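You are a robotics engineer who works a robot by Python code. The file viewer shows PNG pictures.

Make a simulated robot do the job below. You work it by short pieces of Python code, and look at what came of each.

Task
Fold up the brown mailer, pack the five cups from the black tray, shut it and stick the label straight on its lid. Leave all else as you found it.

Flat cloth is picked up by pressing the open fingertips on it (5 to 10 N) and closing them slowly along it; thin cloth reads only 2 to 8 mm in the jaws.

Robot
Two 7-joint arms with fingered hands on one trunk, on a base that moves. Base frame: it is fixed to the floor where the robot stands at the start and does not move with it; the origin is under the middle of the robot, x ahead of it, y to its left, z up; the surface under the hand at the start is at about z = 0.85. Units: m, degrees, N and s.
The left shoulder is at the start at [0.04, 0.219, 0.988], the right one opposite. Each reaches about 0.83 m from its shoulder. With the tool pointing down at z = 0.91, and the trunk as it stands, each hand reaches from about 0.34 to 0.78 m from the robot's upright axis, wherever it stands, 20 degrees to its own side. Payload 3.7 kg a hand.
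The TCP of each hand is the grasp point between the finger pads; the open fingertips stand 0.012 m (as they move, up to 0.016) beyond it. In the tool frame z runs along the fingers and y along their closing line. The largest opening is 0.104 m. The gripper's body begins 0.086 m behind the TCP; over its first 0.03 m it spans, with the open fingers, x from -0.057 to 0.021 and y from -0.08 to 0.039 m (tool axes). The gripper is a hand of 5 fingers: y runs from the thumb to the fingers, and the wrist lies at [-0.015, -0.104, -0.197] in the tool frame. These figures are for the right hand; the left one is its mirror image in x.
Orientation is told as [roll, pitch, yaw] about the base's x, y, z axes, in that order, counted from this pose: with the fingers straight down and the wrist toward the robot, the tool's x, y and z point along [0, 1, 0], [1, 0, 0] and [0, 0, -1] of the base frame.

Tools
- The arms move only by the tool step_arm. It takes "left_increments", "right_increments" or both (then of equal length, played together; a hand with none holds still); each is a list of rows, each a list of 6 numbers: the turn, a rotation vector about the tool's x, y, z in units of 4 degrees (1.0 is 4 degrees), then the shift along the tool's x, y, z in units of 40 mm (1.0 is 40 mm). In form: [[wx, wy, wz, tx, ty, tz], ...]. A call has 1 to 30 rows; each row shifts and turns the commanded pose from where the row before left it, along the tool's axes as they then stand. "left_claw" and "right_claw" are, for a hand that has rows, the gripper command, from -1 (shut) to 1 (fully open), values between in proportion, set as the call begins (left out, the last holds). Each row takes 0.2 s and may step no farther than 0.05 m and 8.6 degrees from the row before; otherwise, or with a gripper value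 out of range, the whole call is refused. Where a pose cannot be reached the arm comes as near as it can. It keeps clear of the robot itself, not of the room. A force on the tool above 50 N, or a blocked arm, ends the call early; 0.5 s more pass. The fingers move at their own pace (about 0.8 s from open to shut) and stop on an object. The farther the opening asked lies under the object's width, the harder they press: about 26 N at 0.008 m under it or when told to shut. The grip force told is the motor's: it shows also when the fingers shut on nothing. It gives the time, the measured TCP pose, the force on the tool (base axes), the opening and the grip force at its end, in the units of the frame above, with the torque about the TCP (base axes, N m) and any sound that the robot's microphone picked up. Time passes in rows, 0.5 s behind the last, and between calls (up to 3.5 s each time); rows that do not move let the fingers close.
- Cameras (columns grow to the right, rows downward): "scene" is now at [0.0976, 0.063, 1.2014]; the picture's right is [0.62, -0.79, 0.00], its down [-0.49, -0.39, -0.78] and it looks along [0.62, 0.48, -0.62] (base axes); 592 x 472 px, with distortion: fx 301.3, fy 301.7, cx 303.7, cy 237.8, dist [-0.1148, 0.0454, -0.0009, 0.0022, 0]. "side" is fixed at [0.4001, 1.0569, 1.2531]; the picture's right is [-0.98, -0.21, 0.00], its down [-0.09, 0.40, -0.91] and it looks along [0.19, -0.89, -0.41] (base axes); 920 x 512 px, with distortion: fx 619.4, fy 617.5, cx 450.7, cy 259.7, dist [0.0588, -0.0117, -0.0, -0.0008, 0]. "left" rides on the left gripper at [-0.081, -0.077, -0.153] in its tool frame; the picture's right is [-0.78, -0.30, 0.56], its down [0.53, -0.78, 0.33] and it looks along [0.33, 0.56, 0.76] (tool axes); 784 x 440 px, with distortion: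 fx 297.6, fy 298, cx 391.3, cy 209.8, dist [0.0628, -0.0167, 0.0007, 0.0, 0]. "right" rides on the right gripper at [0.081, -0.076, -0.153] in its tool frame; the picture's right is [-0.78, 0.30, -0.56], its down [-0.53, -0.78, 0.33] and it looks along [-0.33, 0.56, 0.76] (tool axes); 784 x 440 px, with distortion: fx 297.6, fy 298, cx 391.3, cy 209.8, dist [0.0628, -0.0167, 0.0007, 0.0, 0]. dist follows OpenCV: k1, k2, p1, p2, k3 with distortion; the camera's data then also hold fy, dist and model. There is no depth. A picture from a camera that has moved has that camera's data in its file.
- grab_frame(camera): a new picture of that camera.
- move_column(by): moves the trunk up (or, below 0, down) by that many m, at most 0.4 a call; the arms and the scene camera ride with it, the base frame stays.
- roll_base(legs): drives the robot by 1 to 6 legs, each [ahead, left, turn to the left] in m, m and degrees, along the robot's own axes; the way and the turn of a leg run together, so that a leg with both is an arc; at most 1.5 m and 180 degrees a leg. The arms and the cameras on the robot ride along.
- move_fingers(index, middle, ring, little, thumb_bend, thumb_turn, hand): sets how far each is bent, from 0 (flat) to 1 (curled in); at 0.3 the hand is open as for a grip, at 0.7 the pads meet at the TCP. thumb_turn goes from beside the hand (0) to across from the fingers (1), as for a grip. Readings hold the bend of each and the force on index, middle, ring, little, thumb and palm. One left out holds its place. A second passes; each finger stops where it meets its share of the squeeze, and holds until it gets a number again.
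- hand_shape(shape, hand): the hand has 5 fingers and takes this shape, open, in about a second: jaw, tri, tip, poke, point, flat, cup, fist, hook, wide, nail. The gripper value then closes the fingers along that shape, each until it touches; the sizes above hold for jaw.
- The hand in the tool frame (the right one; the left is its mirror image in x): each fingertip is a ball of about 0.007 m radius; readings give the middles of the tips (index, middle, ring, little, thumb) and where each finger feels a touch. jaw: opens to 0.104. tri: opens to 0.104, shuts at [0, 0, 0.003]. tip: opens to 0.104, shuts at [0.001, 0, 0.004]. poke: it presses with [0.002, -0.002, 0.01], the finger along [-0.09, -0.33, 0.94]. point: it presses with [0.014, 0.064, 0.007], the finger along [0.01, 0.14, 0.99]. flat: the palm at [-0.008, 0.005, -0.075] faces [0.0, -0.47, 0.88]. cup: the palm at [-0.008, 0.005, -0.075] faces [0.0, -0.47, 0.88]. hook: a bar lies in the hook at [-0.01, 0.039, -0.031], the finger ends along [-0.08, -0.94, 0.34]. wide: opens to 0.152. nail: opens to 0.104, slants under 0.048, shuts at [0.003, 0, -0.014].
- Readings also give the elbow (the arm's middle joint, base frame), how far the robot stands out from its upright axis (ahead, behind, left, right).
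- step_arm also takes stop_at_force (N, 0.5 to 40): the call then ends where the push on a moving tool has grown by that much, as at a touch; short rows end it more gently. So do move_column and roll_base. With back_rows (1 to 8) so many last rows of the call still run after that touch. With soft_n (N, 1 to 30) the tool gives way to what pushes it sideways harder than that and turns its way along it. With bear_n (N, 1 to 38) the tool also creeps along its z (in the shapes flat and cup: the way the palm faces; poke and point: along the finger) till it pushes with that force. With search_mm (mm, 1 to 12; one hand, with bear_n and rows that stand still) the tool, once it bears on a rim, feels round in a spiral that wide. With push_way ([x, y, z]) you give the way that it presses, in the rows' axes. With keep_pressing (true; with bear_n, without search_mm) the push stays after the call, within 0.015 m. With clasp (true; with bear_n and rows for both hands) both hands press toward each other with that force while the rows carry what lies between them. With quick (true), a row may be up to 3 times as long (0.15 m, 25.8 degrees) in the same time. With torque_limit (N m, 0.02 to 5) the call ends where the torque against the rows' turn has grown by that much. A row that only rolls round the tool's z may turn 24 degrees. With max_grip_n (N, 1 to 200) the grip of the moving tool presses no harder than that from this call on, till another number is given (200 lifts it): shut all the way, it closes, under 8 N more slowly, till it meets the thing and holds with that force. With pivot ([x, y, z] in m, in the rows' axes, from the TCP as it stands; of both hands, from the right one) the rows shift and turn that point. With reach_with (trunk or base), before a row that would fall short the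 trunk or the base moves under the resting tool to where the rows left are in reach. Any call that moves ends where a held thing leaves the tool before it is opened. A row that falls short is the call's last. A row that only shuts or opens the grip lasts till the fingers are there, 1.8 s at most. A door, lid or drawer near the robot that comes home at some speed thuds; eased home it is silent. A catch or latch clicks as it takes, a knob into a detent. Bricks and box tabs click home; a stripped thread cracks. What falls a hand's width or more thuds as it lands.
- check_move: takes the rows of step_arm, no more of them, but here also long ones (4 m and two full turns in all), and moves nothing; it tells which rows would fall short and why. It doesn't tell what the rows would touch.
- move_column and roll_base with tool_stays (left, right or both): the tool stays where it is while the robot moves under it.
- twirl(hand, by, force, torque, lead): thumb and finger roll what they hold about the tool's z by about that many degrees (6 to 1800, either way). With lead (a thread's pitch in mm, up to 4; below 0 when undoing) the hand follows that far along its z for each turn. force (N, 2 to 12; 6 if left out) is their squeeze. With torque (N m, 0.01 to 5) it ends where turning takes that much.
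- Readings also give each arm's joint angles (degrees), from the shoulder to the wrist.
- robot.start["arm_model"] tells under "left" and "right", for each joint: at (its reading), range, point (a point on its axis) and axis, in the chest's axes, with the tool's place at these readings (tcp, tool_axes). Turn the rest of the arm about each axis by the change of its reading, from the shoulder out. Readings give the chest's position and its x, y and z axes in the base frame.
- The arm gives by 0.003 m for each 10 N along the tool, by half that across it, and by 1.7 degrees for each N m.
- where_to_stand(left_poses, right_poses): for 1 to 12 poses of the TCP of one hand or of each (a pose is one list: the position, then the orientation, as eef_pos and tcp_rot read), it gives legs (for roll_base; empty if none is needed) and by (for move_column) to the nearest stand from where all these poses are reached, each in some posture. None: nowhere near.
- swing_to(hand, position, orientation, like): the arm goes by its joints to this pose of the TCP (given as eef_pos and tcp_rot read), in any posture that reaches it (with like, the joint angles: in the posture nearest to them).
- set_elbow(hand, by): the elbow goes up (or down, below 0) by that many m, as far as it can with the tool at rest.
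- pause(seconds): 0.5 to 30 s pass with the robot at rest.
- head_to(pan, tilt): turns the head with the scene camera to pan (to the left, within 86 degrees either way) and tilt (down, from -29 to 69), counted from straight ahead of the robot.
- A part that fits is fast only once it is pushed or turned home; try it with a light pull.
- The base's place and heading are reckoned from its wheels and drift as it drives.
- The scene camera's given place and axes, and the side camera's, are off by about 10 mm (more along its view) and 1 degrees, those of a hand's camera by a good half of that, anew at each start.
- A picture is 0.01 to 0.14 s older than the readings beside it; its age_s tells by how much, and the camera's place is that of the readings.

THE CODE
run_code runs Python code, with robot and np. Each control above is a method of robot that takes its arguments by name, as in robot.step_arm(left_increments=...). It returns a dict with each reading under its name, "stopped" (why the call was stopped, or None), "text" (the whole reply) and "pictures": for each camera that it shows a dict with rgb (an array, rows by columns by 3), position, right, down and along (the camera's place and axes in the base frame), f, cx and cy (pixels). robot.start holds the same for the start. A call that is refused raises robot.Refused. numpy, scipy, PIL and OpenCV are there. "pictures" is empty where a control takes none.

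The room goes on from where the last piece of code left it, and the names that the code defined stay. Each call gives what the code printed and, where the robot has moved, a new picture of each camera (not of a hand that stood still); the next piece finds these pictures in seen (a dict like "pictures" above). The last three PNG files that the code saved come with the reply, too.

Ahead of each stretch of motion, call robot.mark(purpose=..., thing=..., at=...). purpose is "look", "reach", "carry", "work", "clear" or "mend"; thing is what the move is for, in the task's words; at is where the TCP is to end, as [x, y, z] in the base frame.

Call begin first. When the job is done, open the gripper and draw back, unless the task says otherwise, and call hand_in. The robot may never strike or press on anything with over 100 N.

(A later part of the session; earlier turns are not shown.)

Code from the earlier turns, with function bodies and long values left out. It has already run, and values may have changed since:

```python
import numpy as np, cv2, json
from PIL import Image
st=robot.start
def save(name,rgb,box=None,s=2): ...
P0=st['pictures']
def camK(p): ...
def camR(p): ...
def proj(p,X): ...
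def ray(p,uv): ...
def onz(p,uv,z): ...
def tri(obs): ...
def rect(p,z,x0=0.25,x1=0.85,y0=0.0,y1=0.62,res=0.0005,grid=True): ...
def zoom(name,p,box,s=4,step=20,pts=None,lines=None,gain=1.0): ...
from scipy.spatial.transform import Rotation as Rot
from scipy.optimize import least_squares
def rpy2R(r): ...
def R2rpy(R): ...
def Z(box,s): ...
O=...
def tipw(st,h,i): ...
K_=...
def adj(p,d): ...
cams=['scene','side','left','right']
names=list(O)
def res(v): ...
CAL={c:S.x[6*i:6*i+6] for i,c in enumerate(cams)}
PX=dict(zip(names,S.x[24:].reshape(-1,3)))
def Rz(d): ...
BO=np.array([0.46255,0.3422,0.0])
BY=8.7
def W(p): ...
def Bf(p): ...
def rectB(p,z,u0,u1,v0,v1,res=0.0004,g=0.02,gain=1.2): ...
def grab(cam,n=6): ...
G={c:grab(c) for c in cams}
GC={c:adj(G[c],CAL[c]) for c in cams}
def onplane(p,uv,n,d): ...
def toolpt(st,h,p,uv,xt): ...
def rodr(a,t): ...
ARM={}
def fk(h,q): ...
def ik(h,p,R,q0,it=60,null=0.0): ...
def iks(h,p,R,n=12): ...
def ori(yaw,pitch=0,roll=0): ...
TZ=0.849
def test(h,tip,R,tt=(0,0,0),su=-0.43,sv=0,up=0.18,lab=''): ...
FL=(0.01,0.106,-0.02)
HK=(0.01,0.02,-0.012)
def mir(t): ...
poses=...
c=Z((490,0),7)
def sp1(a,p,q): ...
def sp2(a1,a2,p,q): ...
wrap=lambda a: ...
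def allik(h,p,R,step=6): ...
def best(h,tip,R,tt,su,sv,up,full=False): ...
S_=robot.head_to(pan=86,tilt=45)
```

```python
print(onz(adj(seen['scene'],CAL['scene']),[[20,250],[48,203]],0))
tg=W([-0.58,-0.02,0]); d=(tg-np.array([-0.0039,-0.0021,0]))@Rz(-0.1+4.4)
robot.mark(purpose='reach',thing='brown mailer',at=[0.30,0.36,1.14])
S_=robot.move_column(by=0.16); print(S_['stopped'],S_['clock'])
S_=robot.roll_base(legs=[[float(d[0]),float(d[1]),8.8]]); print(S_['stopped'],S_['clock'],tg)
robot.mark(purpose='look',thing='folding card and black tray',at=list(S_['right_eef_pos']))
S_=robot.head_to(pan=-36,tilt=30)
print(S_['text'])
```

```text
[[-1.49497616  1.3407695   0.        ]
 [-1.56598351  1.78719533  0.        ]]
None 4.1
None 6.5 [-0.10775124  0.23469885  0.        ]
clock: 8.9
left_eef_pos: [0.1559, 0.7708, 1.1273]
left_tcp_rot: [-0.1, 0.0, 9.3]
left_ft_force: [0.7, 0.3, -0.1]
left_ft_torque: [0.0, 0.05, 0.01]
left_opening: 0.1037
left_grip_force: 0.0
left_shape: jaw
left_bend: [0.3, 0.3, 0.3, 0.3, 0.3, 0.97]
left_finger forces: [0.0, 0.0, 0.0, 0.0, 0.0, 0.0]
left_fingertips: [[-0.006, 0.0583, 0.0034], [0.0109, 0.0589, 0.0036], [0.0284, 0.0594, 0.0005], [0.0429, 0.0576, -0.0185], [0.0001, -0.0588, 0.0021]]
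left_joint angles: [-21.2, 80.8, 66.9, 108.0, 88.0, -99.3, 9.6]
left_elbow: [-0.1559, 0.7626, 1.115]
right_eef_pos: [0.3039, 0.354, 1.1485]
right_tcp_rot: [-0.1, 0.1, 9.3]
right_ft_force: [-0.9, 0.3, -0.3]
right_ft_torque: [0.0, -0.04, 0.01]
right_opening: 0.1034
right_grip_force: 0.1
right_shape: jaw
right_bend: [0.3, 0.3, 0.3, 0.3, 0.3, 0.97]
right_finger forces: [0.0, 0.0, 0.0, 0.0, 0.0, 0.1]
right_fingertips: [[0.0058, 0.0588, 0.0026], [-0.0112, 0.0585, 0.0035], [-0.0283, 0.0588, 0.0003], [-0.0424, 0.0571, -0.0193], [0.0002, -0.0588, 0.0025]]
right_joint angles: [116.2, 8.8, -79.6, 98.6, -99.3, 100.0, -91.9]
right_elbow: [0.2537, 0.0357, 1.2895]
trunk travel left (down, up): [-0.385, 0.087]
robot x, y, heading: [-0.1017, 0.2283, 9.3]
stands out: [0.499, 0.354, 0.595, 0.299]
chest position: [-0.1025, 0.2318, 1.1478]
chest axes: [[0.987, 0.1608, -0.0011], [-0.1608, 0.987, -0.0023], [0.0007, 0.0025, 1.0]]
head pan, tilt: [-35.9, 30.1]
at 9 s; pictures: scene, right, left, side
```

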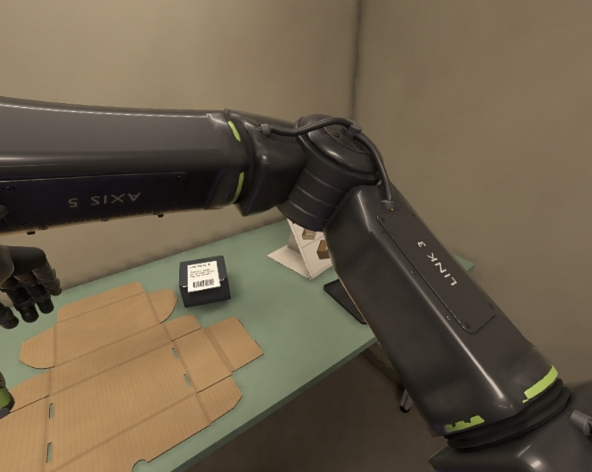

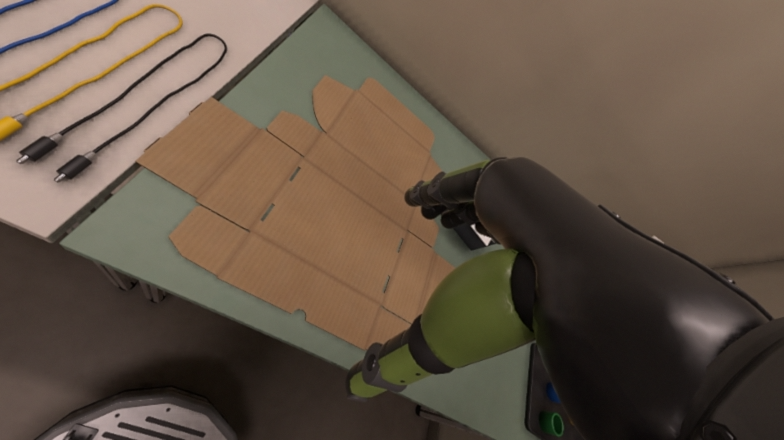

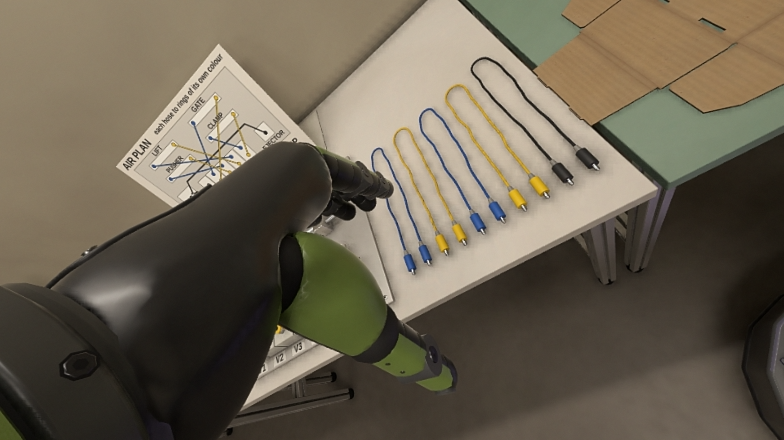

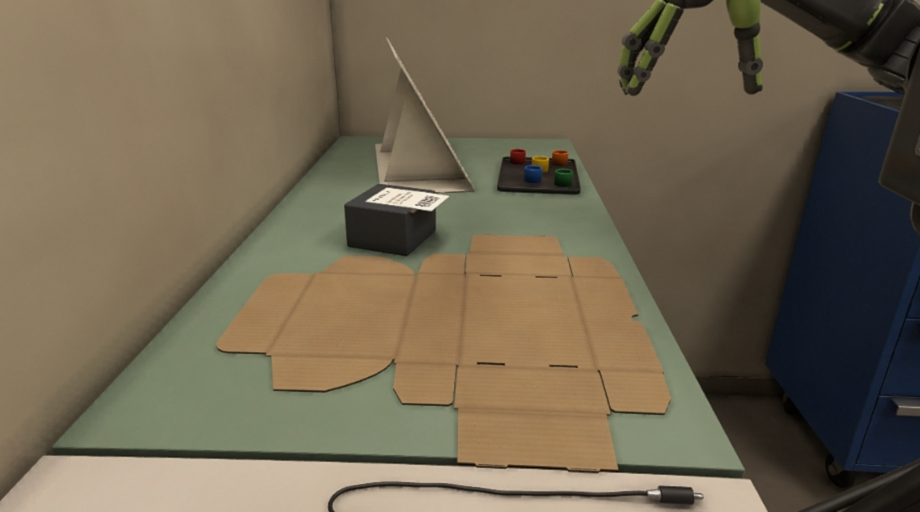

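```python
TH_=0.003; ZM=0.8503
def mirv(P): return [(u,-v) for u,v in P]
PAN={'base':(None,None,None,[(-77,-120.7),(77,-120.7),(77,120.7),(-77,120.7)]),
'front':('base',(-77,0),(0,1),[(-77,-118),(-77,118),(-150,118),(-150,11.4),(-142,8),(-139,0),(-142,-8),(-150,-11.4),(-150,-118)]),
'back':('base',(77.3,0),(0,-1),[(77.3,-118),(151,-118),(151,118),(77.3,118)]),
'lid':('back',(151,0),(0,-1),[(151,-111),(302,-111),(302,111),(151,111)]),
'tuck':('lid',(302,0),(0,-1),[(302,-106),(350,-106),(364,-100),(370,-86),(370,86),(364,100),(350,106),(302,106)])}
for s,n in((1,'L'),(-1,'R')):
    f=(lambda P:P) if s>0 else mirv
    PAN['fe'+n]=('front',(0,118*s),(s,0),f([(-80,118),(-80,186),(-84,190.5),(-132.4,190.5),(-145,165.5),(-148,118)]))
    PAN['be'+n]=('back',(0,118*s),(s,0),f([(80,118),(80,186),(84,191),(132.3,191),(145.3,166),(149,118)]))
    PAN['du'+n]=('lid',(0,111*s),(s,0),f([(153,111),(156,124),(167,140),(188,158),(215.6,175),(272,175),(295,111)]))
    PAN['out'+n]=('base',(0,120.7*s),(s,0),f([(-78,120.7),(78,120.7),(78,194.7),(-78,194.7)]))
    PAN['top'+n]=('out'+n,(0,194.7*s),(s,0),f([(-74.5,194.7),(74.5,194.7),(74.3,201.5),(-74.3,201.5)]))
    PAN['in'+n]=('top'+n,(0,201.5*s),(s,0),f([(-74.3,201.5),(74.3,201.5),(71.3,272.6),(-71.3,272.6)]))
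BX=dict(u=0.,v=0.,yaw=0.,tilt=0.,edge=-0.181)   # box pose in the table frame; other keys are fold angles
def frames(b):
    R=Rz(b['yaw']); t=np.array([b['u'],b['v'],ZM+b.get('dz',0)])
    if b.get('tilt'):
        Rt=Rot.from_euler('y',-b['tilt'],degrees=True).as_matrix(); e=np.array([b['edge'],0,ZM-0.0015]); R=Rt@R; t=e+Rt@(t-e)
    F={'base':(R,t)}
    for n,(par,pt,ax,_) in PAN.items():
        if par is None: continue
        Rp,tp=F[par]; Ri=rodr(np.array([ax[0],ax[1],0.]),np.radians(b.get(n,0))); c=np.array([pt[0],pt[1],0])*1e-3
        F[n]=(Rp@Ri,tp+Rp@(c-Ri@c))
    return F
def bp(b,n,u,v,w=0,F=None):
    R,t=(F or frames(b))[n]; return R@np.array([u,v,w])*1e-3+t     # table frame
def outline(b,w=1.5):
    F=frames(b); L=[]
    for n,(_,_,_,P) in PAN.items():
        Q=np.array([bp(b,n,u,v,w,F) for u,v in P+P[:1]])
        L.append(np.concatenate([np.linspace(Q[i],Q[i+1],6) for i in range(len(Q)-1)]))
    for su in(1,-1):
        for sv in(1,-1): L.append(np.array([bp(b,'base',su*u,sv*v,1.5,F) for u,v in[(25,112),(56.5,112),(56.5,117),(25,117),(25,112)]]))
    return L
BO0,BY0=BO.copy(),BY
def tcam(name,p):
    "camera in the table frame"
    q=adj(p,CAL[name]); o,y=(BO0,BY0) if name=='side' else (BO,BY)
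    q['position']=(np.array(q['position'])-o)@Rz(y)
    for k in('right','down','along'): q[k]=np.array(q[k])@Rz(y)
    return q
def look(n=4,cs=cams):
    global RAW,T
    RAW={c:grab(c,n) for c in cs}; T={c:tcam(c,RAW[c]) for c in cs}; return T
def vis(p,L):
    c=(L-p['position'])@camR(p).T; return (c[:,2]>0.02).all() and ((c[:,0]**2+c[:,1]**2)/c[:,2]**2<3.5).all()
def show(name,c,box,s=3,b=None,gain=1.25,step=20,extra=None,w=1.5):
    p=T[c]; L=(outline(b,w) if b else [])+(extra or [])
    zoom(name,p,box,s,step=step,gain=gain,lines=[proj(p,l) for l in L if vis(p,np.array(l))])
look()
show('a.png','right',(120,50,480,370),4,BX); show('b.png','scene',(0,260,290,472),5,BX); show('c.png','left',(500,0,784,200),5,BX)
```

```text
at 9 s; pictures: a.png, b.png, c.png
```

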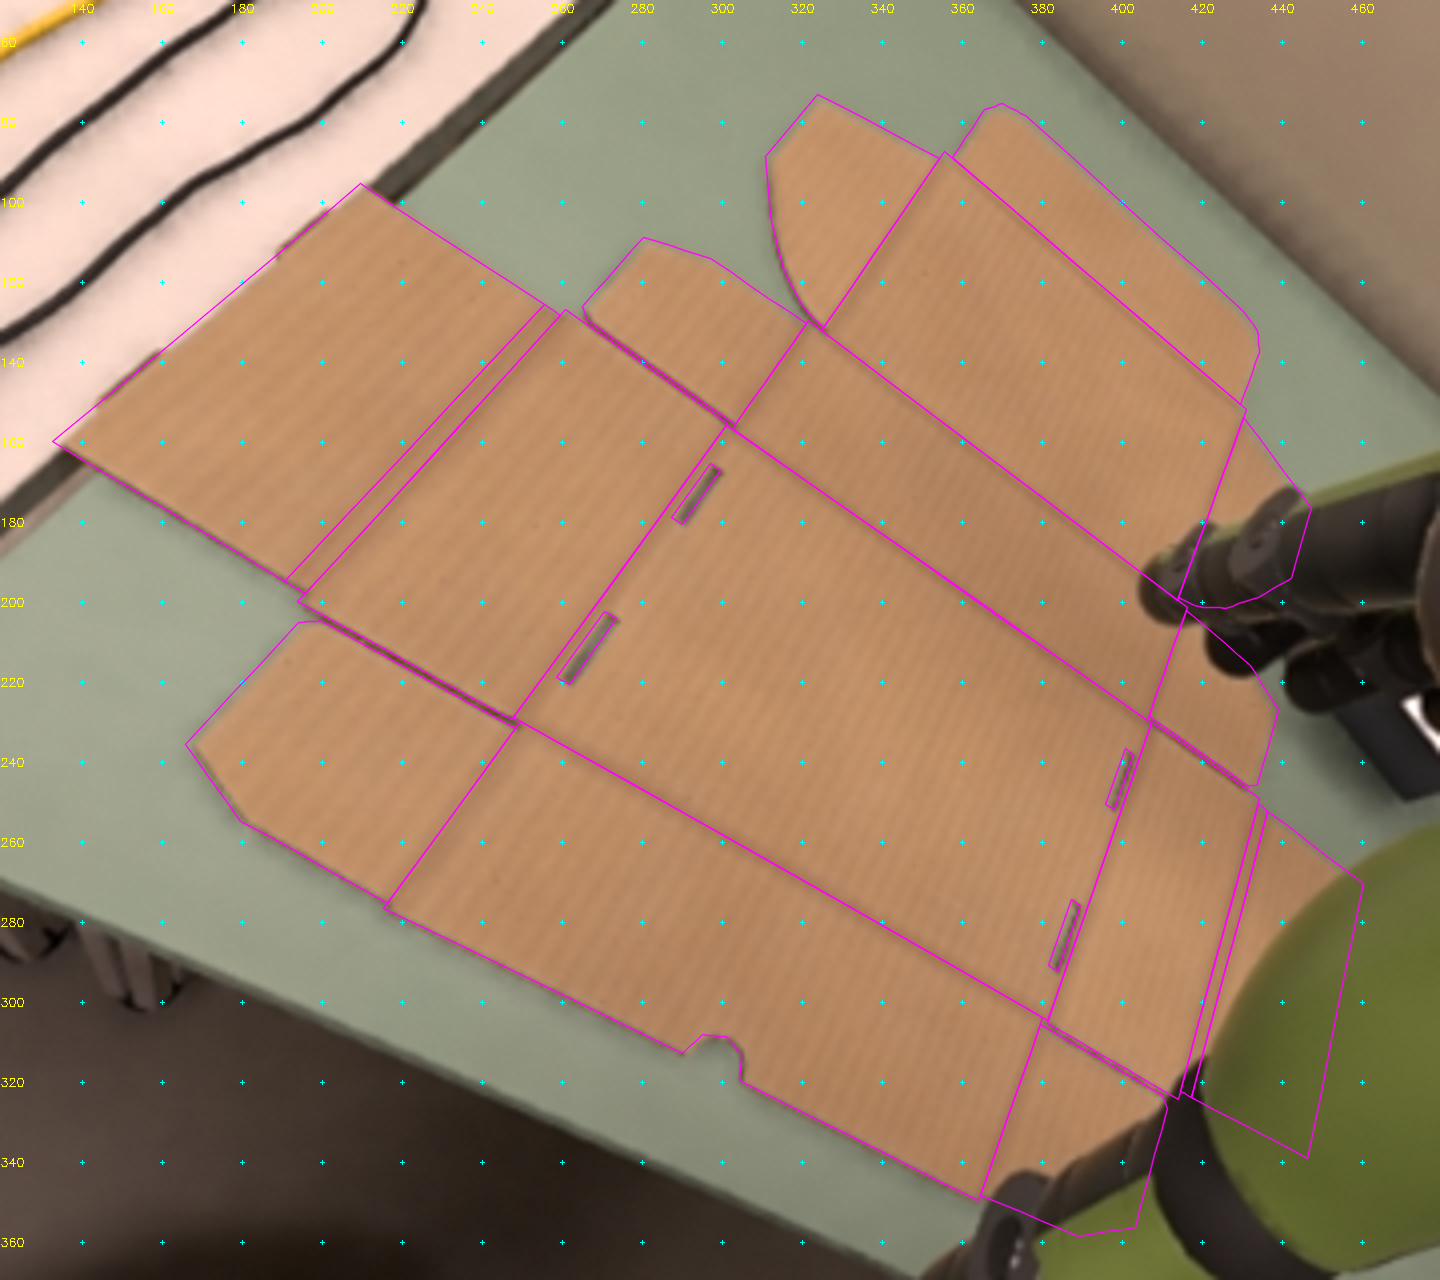

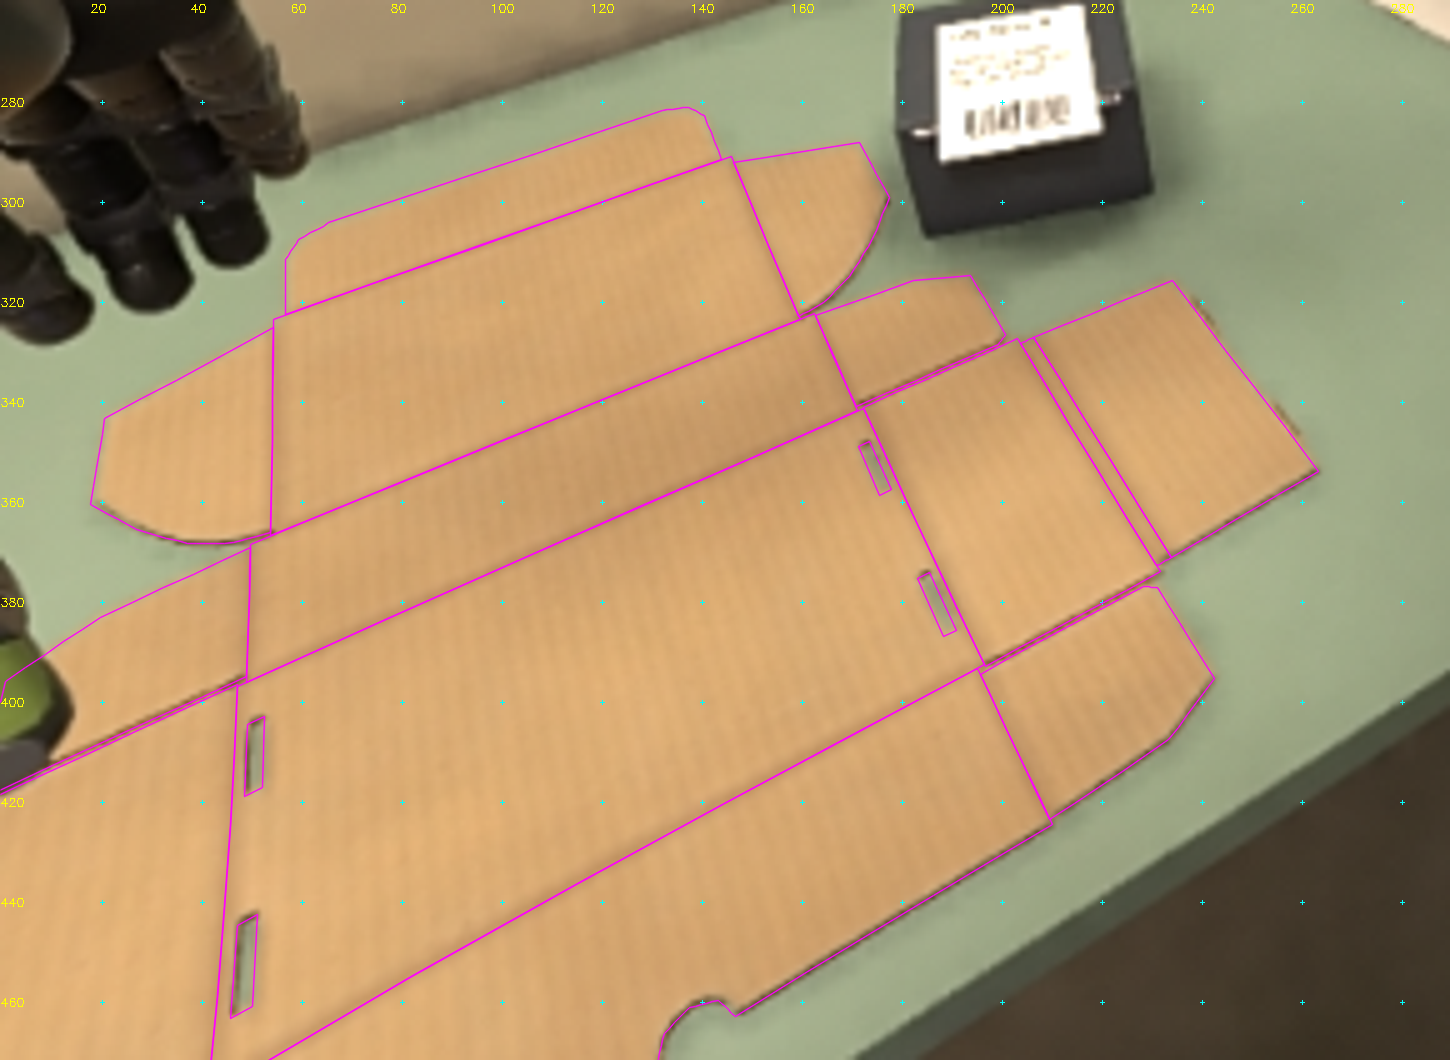

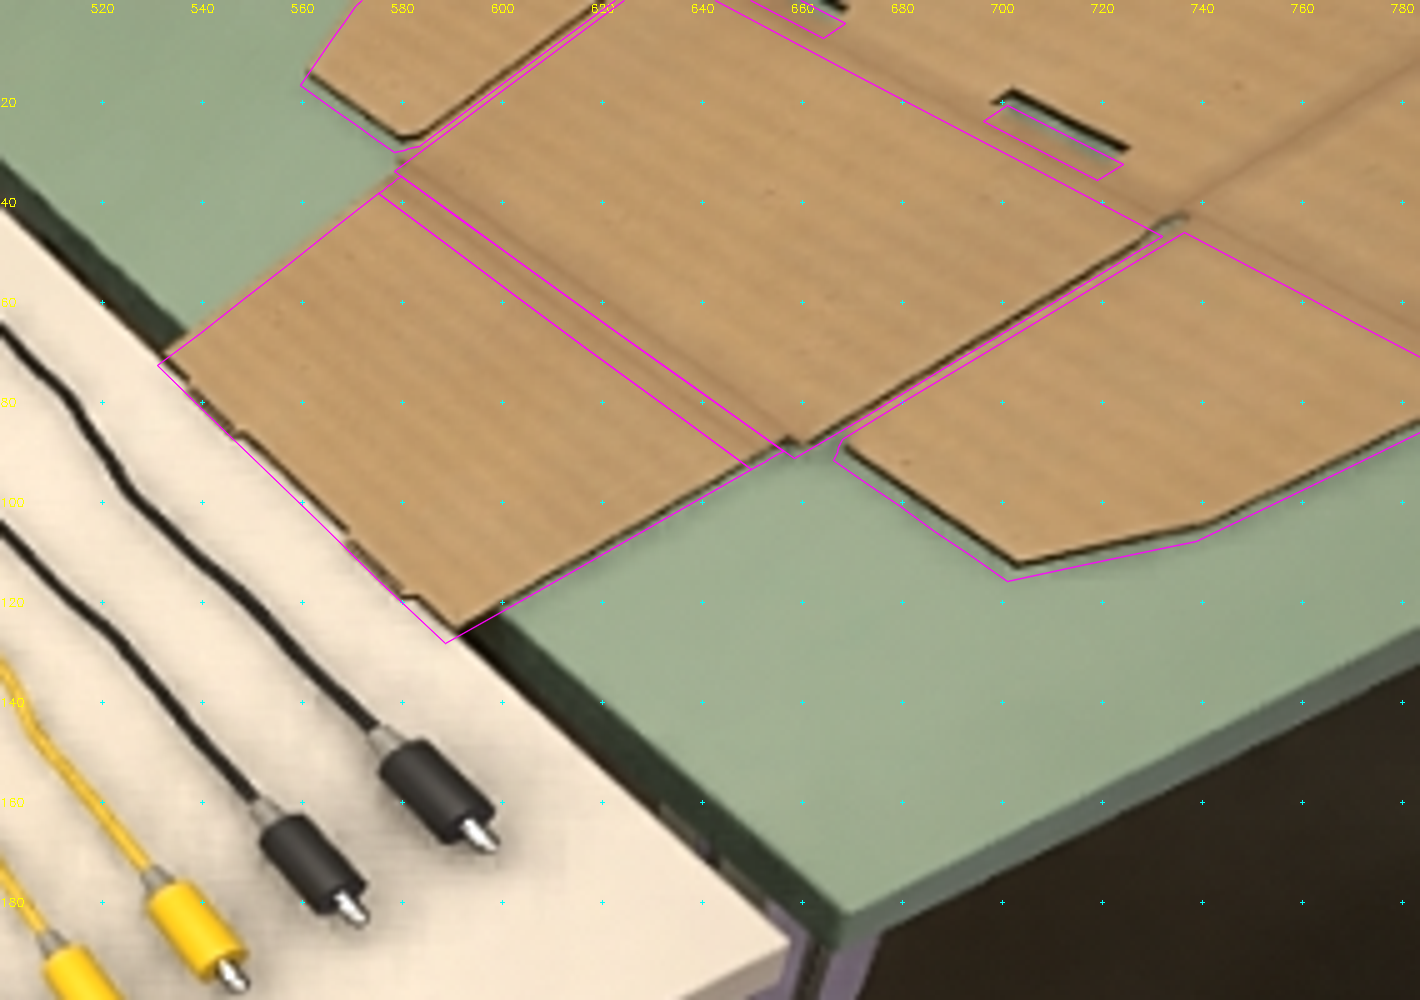

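```python
from scipy.interpolate import PchipInterpolator
from scipy.spatial.transform import Slerp
# refit of the left camera with both views
l2=Z((500,0),5)
ob=[(RAW['left'],W(bp(BX,n,u,v,1.5)),l2(*xy)) for n,u,v,xy in [('inL',-71.3,272.6,(457,626)),('inL',71.3,272.6,(162,352)),('feL',-132.4,190.5,(1018,561)),('feL',-145,165.5,(1205,520)),('beL',132.3,191,(306,67)),('base',-40.8,114.6,(1060,125)),('outL',-78,194.7,(803,445))]]
ob+=[(P0['left'],PX[n],O[n]['left']) for n in names if 'left' in O[n]]+[(P0['left'],K_[5][0],K_[5][2])]
f=lambda d:np.r_[np.concatenate([(proj(adj(p,d),X)[0]-uv)/0.6 for p,X,uv in ob]),d[:3]/.005,d[3:]/.01]
r_=least_squares(f,CAL['left'],x_scale=0.01); CAL['left']=r_.x; print(np.round(r_.x[:3]*1e3,1),np.round(np.degrees(r_.x[3:]),2),np.round(r_.fun[:14]*.6,1),np.abs(r_.fun[14:-6]*.6).max())
HANDS=('left','right'); CMD={}
def meas(h,s=None):
    s=s or S_; return Bf(s[h+'_eef_pos']),Rz(BY).T@rpy2R(s[h+'_tcp_rot'])
def sync(*hs):
    for h in hs or HANDS: CMD[h]=meas(h)
def tips(h,s=None):
    s=s or S_; p,R=meas(h,s); return p+np.array(s[h+'_fingertips'])@R.T
def curve(h,wps,tt=(0,0,0),start=None,lin=False):
    "wps: list of (point, R or None) for tool point tt; gives a function of s in 0..1, and its length in metres-equivalent"
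    p,R=start or CMD[h]; tt=np.array(tt,float); P=[p+R@tt]; Rs=[R]
    for q,Rq in wps: P.append(np.array(q,float)); Rs.append(Rs[-1] if Rq is None else Rq)
    P=np.array(P); rot=Rot.from_matrix(Rs); ang=(rot[1:]*rot[:-1].inv()).magnitude()
    d=np.maximum(np.maximum(np.linalg.norm(np.diff(P,axis=0),axis=1),ang*0.22),1e-6); s=np.r_[0,np.cumsum(d)]; Ltot=s[-1]; s/=Ltot
    fp=(lambda t:np.array([np.interp(t,s,P[:,i]) for i in range(3)])) if lin or len(P)==2 else PchipInterpolator(s,P); fr=Slerp(s,rot)
    def f(t):
        t=min(max(t,0),1); Rt=fr(t).as_matrix(); return fp(t)-Rt@tt,Rt
    return f,Ltot
def torows(start,poses):
    p,R=start; rows=[]
    for q,Q in poses:
        rows.append([float(x) for x in np.r_[np.degrees(Rot.from_matrix(R.T@Q).as_rotvec())/4,R.T@(q-p)/0.04]]); p,R=q,Q
    return rows
def plan(cv,v=0.15,n=None,ease=True,hold=0):
    n=n or max(1,int(np.ceil(max(c[1] for c in cv.values())/(v*0.2))))
    while True:
        t=np.arange(1,n+1)/n
        if ease and n>3: t=0.5*t+0.5*(0.5-0.5*np.cos(np.pi*t))
        PS={h:[c[0](x) for x in t]+[c[0](1)]*hold for h,c in cv.items()}
        RW={h:torows(CMD[h],PS[h]) for h in PS}
        if all(np.linalg.norm(r[:3])*4<8.4 and np.linalg.norm(r[3:])*0.04<0.049 for h in RW for r in RW[h]): return PS,RW
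        n+=1
def chk(cv,**k):
    PS,RW=plan(cv,**k); r=robot.check_move(**{h+'_increments':RW[h][:30] for h in RW}); print('rows',len(list(RW.values())[0]),r['text'][:900]); return r
def rep(hs=HANDS):
    print('t',S_['clock'],'stopped:',S_['stopped'],{k:v for k,v in S_.items() if 'sound' in k or 'heard' in k})
    for h in hs:
        p,R=meas(h); e=(p-CMD[h][0])*1e3; a=np.degrees(Rot.from_matrix(R@CMD[h][1].T).magnitude())
        print(' ',h,'tcp',np.round((p-[0,0,TZ])*1e3,1),'err',np.round(e,1),'%.1fdeg'%a,'F',np.round(np.array(S_[h+'_ft_force'])@Rz(BY),1),'ff',S_[h+'_finger forces'],'open',S_[h+'_opening'],'q',np.round(S_[h+'_joint angles']).astype(int).tolist(),'elb z %.2f'%(S_[h+'_elbow'][2]-TZ))
KEYS=set(st.keys())
def go(cv,v=0.15,n=None,ease=True,hold=0,**kw):
    global S_
    PS,RW=plan(cv,v,n,ease,hold); N=len(list(RW.values())[0]); k=int(np.ceil(N/np.ceil(N/30)))
    for i in range(0,N,k):
        S_=robot.step_arm(**{h+'_increments':RW[h][i:i+k] for h in RW},**kw)
        for h in RW: CMD[h]=PS[h][min(i+k,N)-1]
        if S_['stopped'] or 'bear_n' in kw or 'soft_n' in kw: sync(*RW)
        ex={a:b for a,b in S_.items() if a not in KEYS}
        if ex: print('  extra',ex)
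        if S_['stopped']: break
    rep(); return S_
def mark(purpose,thing,cv=None,h=None,at=None):
    if at is None: at=cv[h or list(cv)[0]][0](1)[0]
    robot.mark(purpose=purpose,thing=thing,at=[round(float(x),4) for x in W(at)])
def P3(u,v,z): return np.array([u*1e-3,v*1e-3,TZ+z*1e-3])
sync()
FT=(-0.0026,0.047,0.004)   # between right index and middle tips at an 80 mm opening
cv={'right':curve('right',[(P3(22,-10,24),ori(0,-3))],FT),
    'left':curve('left',[(P3(0,260,150),ori(-55,8)),(P3(40,215,45),ori(-78,12))],FL)}
r=chk(cv)
for h in HANDS:
    p,R=cv[h][0](1); print(h,best(h,p-[0,0,TZ],R,(0,0,0),-0.575,-0.027,0.16,True))
print(Bf([-0.1017,0.2283,0]))
```

```text
[-2.3 -0.2  6.1] [-0.45 -0.95  0.29] [-1.6  1.5 -0.3  0.3 -0.6  1.4  0.2  1.3 -0.4  0.3  0.2 -0.3 -0.4 -0. ] 2.19291277112284
rows 14 every row is in reach
left fingertips at the last pose, as now bent (base frame): [[0.439, 0.593, 0.862], [0.455, 0.598, 0.861], [0.471, 0.604, 0.866], [0.482, 0.616, 0.884], [0.404, 0.703, 0.839]]
right fingertips at the last pose, as now bent (base frame): [[0.495, 0.344, 0.874], [0.499, 0.327, 0.873], [0.501, 0.311, 0.877], [0.503, 0.296, 0.896], [0.381, 0.321, 0.881]]
left 22/0.23[75, 37, -84, 24, 137, -84, -100] 22/0.26[83, 36, -120, 24, -10, 80, 74]
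right 35/0.25[81, 12, -90, 85, 48, -78, 77] 34/0.27[85, 12, -96, 85, -128, 75, -100]
[-0.57498628 -0.02724054  0.        ]
at 9 s; pictures: scene, side
```

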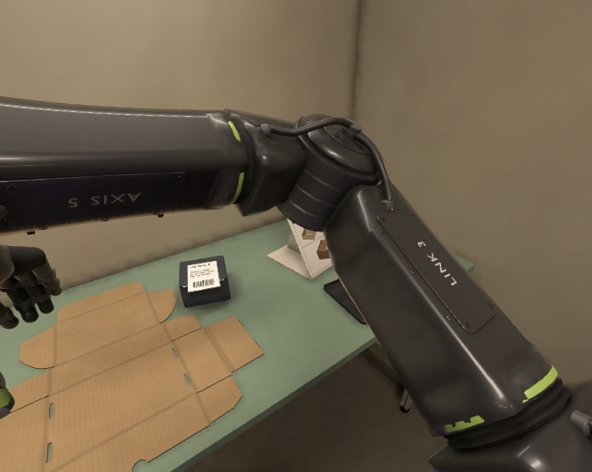

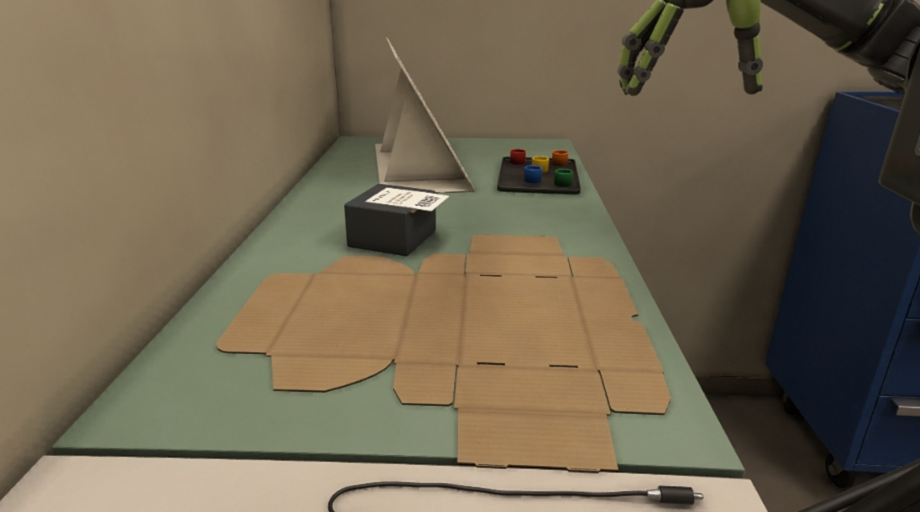

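```python
mark('reach','brown mailer',cv,'right')
S_=robot.hand_shape(shape='flat',hand='left'); print(S_['left_fingertips'],S_['left_bend'])
FLT=np.array(S_['left_fingertips']); FL=FLT[1].copy()
cv={'right':curve('right',[(P3(22,-10,24),ori(0,-3))],FT),
    'left':curve('left',[(P3(-10,275,160),ori(-55,8)),(P3(35,225,60),ori(-78,12))],FL)}
go(cv,v=0.2,right_claw=0.54)
for h in HANDS: print(h,S_[h+'_fingertips'],np.round((tips(h)-[0,0,TZ])*1e3,1).tolist())
```

```text
[[-0.0115, 0.0911, -0.0193], [0.011, 0.1033, -0.0164], [0.0325, 0.0916, -0.0179], [0.0526, 0.0716, -0.0306], [-0.047, 0.0528, -0.0462]] [0.03, 0.03, 0.05, 0.06, 0.33, 0.14]
  extra {"left joints allow a turn about the tool's z of": [0.0, -210.0], "right joints allow a turn about the tool's z of": [80.0, -50.0]}
t 14.7 stopped: None {}
  left tcp [  6.  315.7  24.2] err [ 2.  -2.5  1.7] 0.0deg F [ 0.1  1.2 -0.2] ff [0.0, 0.1, 0.0, 0.1, 0.0, 0.0] open 0.0 q [64, 34, -30, 33, 90, -94, -90] elb z 0.20
  right tcp [-25.7  -9.5  30.3] err [-1.  -2.1 -0.2] 0.4deg F [0.1 0.1 0.2] ff [0.0, 0.1, 0.1, 0.0, 0.1, 0.1] open 0.0811 q [91, 13, -102, 86, -123, 71, -96] elb z 0.30
left [[-0.0108, 0.0926, -0.0209], [0.0106, 0.1062, -0.0207], [0.0329, 0.0967, -0.0239], [0.0549, 0.0723, -0.0322], [-0.0407, 0.0572, -0.0465]] [[13.3, 229.1, 63.9], [37.0, 220.5, 66.5], [56.8, 234.9, 67.7], [73.0, 264.5, 70.7], [-24.2, 262.0, 81.6]]
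right [[0.0064, 0.0465, 0.0043], [-0.0109, 0.0465, 0.0034], [-0.0277, 0.0477, -0.0004], [-0.0431, 0.047, -0.0147], [0.0006, -0.0479, 0.0034]] [[20.6, -3.5, 23.5], [20.5, -20.8, 24.4], [21.8, -37.6, 28.2], [21.7, -52.9, 42.5], [-73.7, -8.6, 29.5]]
at 15 s; pictures: scene, right, left, side
```

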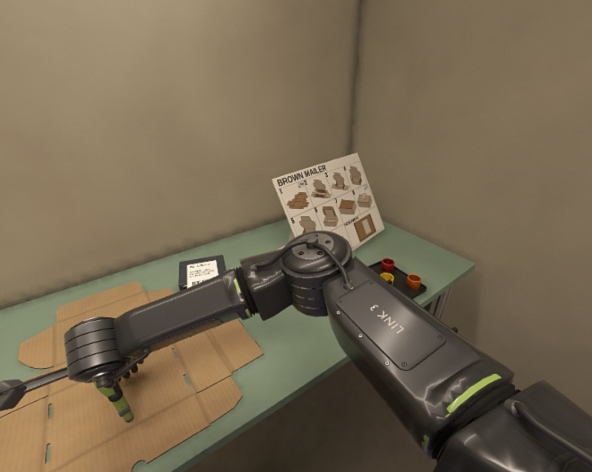

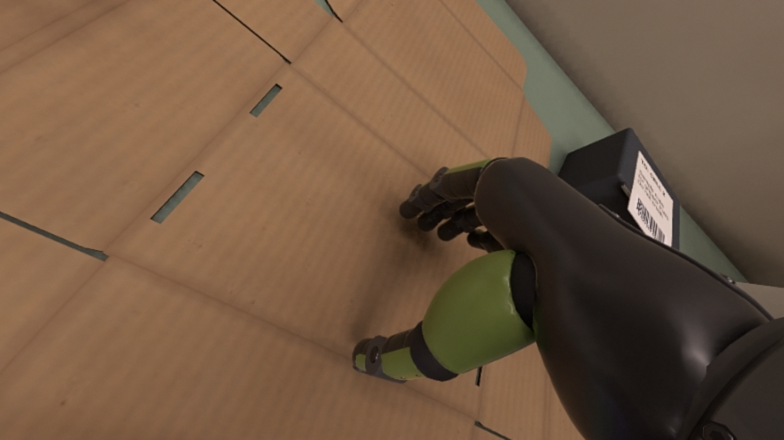

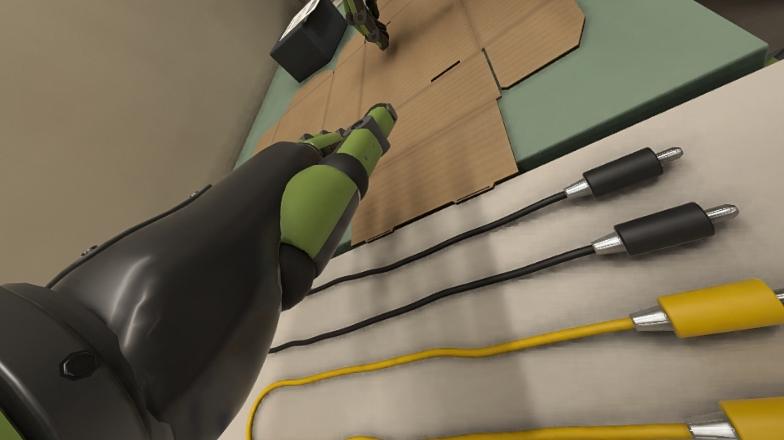

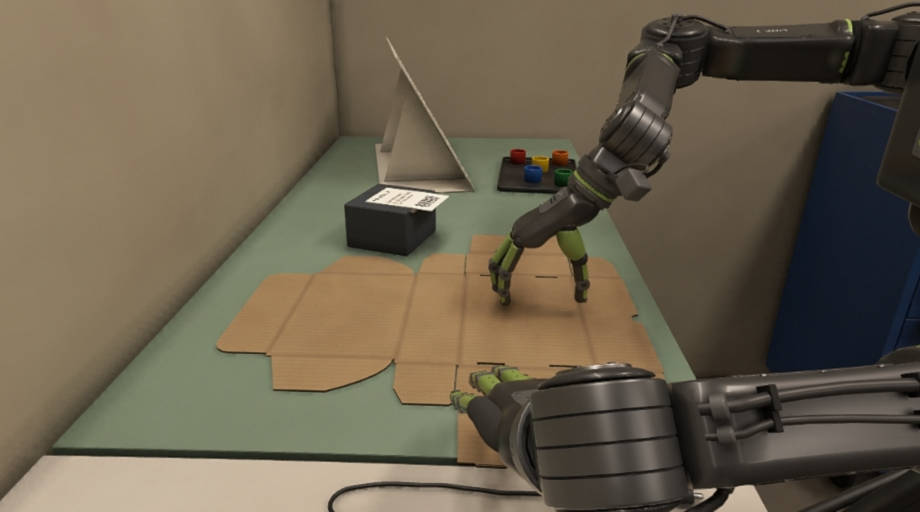

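```python
KEYS|={"left joints allow a turn about the tool's z of","right joints allow a turn about the tool's z of"}
p=grab('scene',16)
zoom('a.png',p,(262,145,395,260),10,step=0,gain=1.4)
src=np.float32([[271,179],[358,152],[385,231],[308,279]]); dst=np.float32([[0,0],[1200,0],[1200,1100],[0,1100]])
im=cv2.warpPerspective(p['rgb'].astype(np.float32),cv2.getPerspectiveTransform(src,dst),(1200,1100),flags=cv2.INTER_LANCZOS4)
im=im+1.2*(im-cv2.GaussianBlur(im,(0,0),12)); Image.fromarray(np.clip(im*1.4,0,255).astype(np.uint8)).save('b.png')
src=np.float32([[682,47],[772,173],[668,246],[555,177]])
pr=G['right']; K,d=camK(pr)
un=cv2.undistort(pr['rgb'].astype(np.float32),K,d,None,K); su=cv2.undistortPoints(np.float32([[682,47],[772,173],[668,246],[557,176]]).reshape(-1,1,2),K,d,P=K).reshape(-1,2)
im=cv2.warpPerspective(un,cv2.getPerspectiveTransform(su,np.float32([[20,20],[1200,20],[1200,900],[20,800]])),(1250,1000),flags=cv2.INTER_LANCZOS4)
Image.fromarray(np.clip(im*1.5,0,255).astype(np.uint8)).save('c.png')
```

```text
at 15 s; pictures: a.png, b.png, c.png
```

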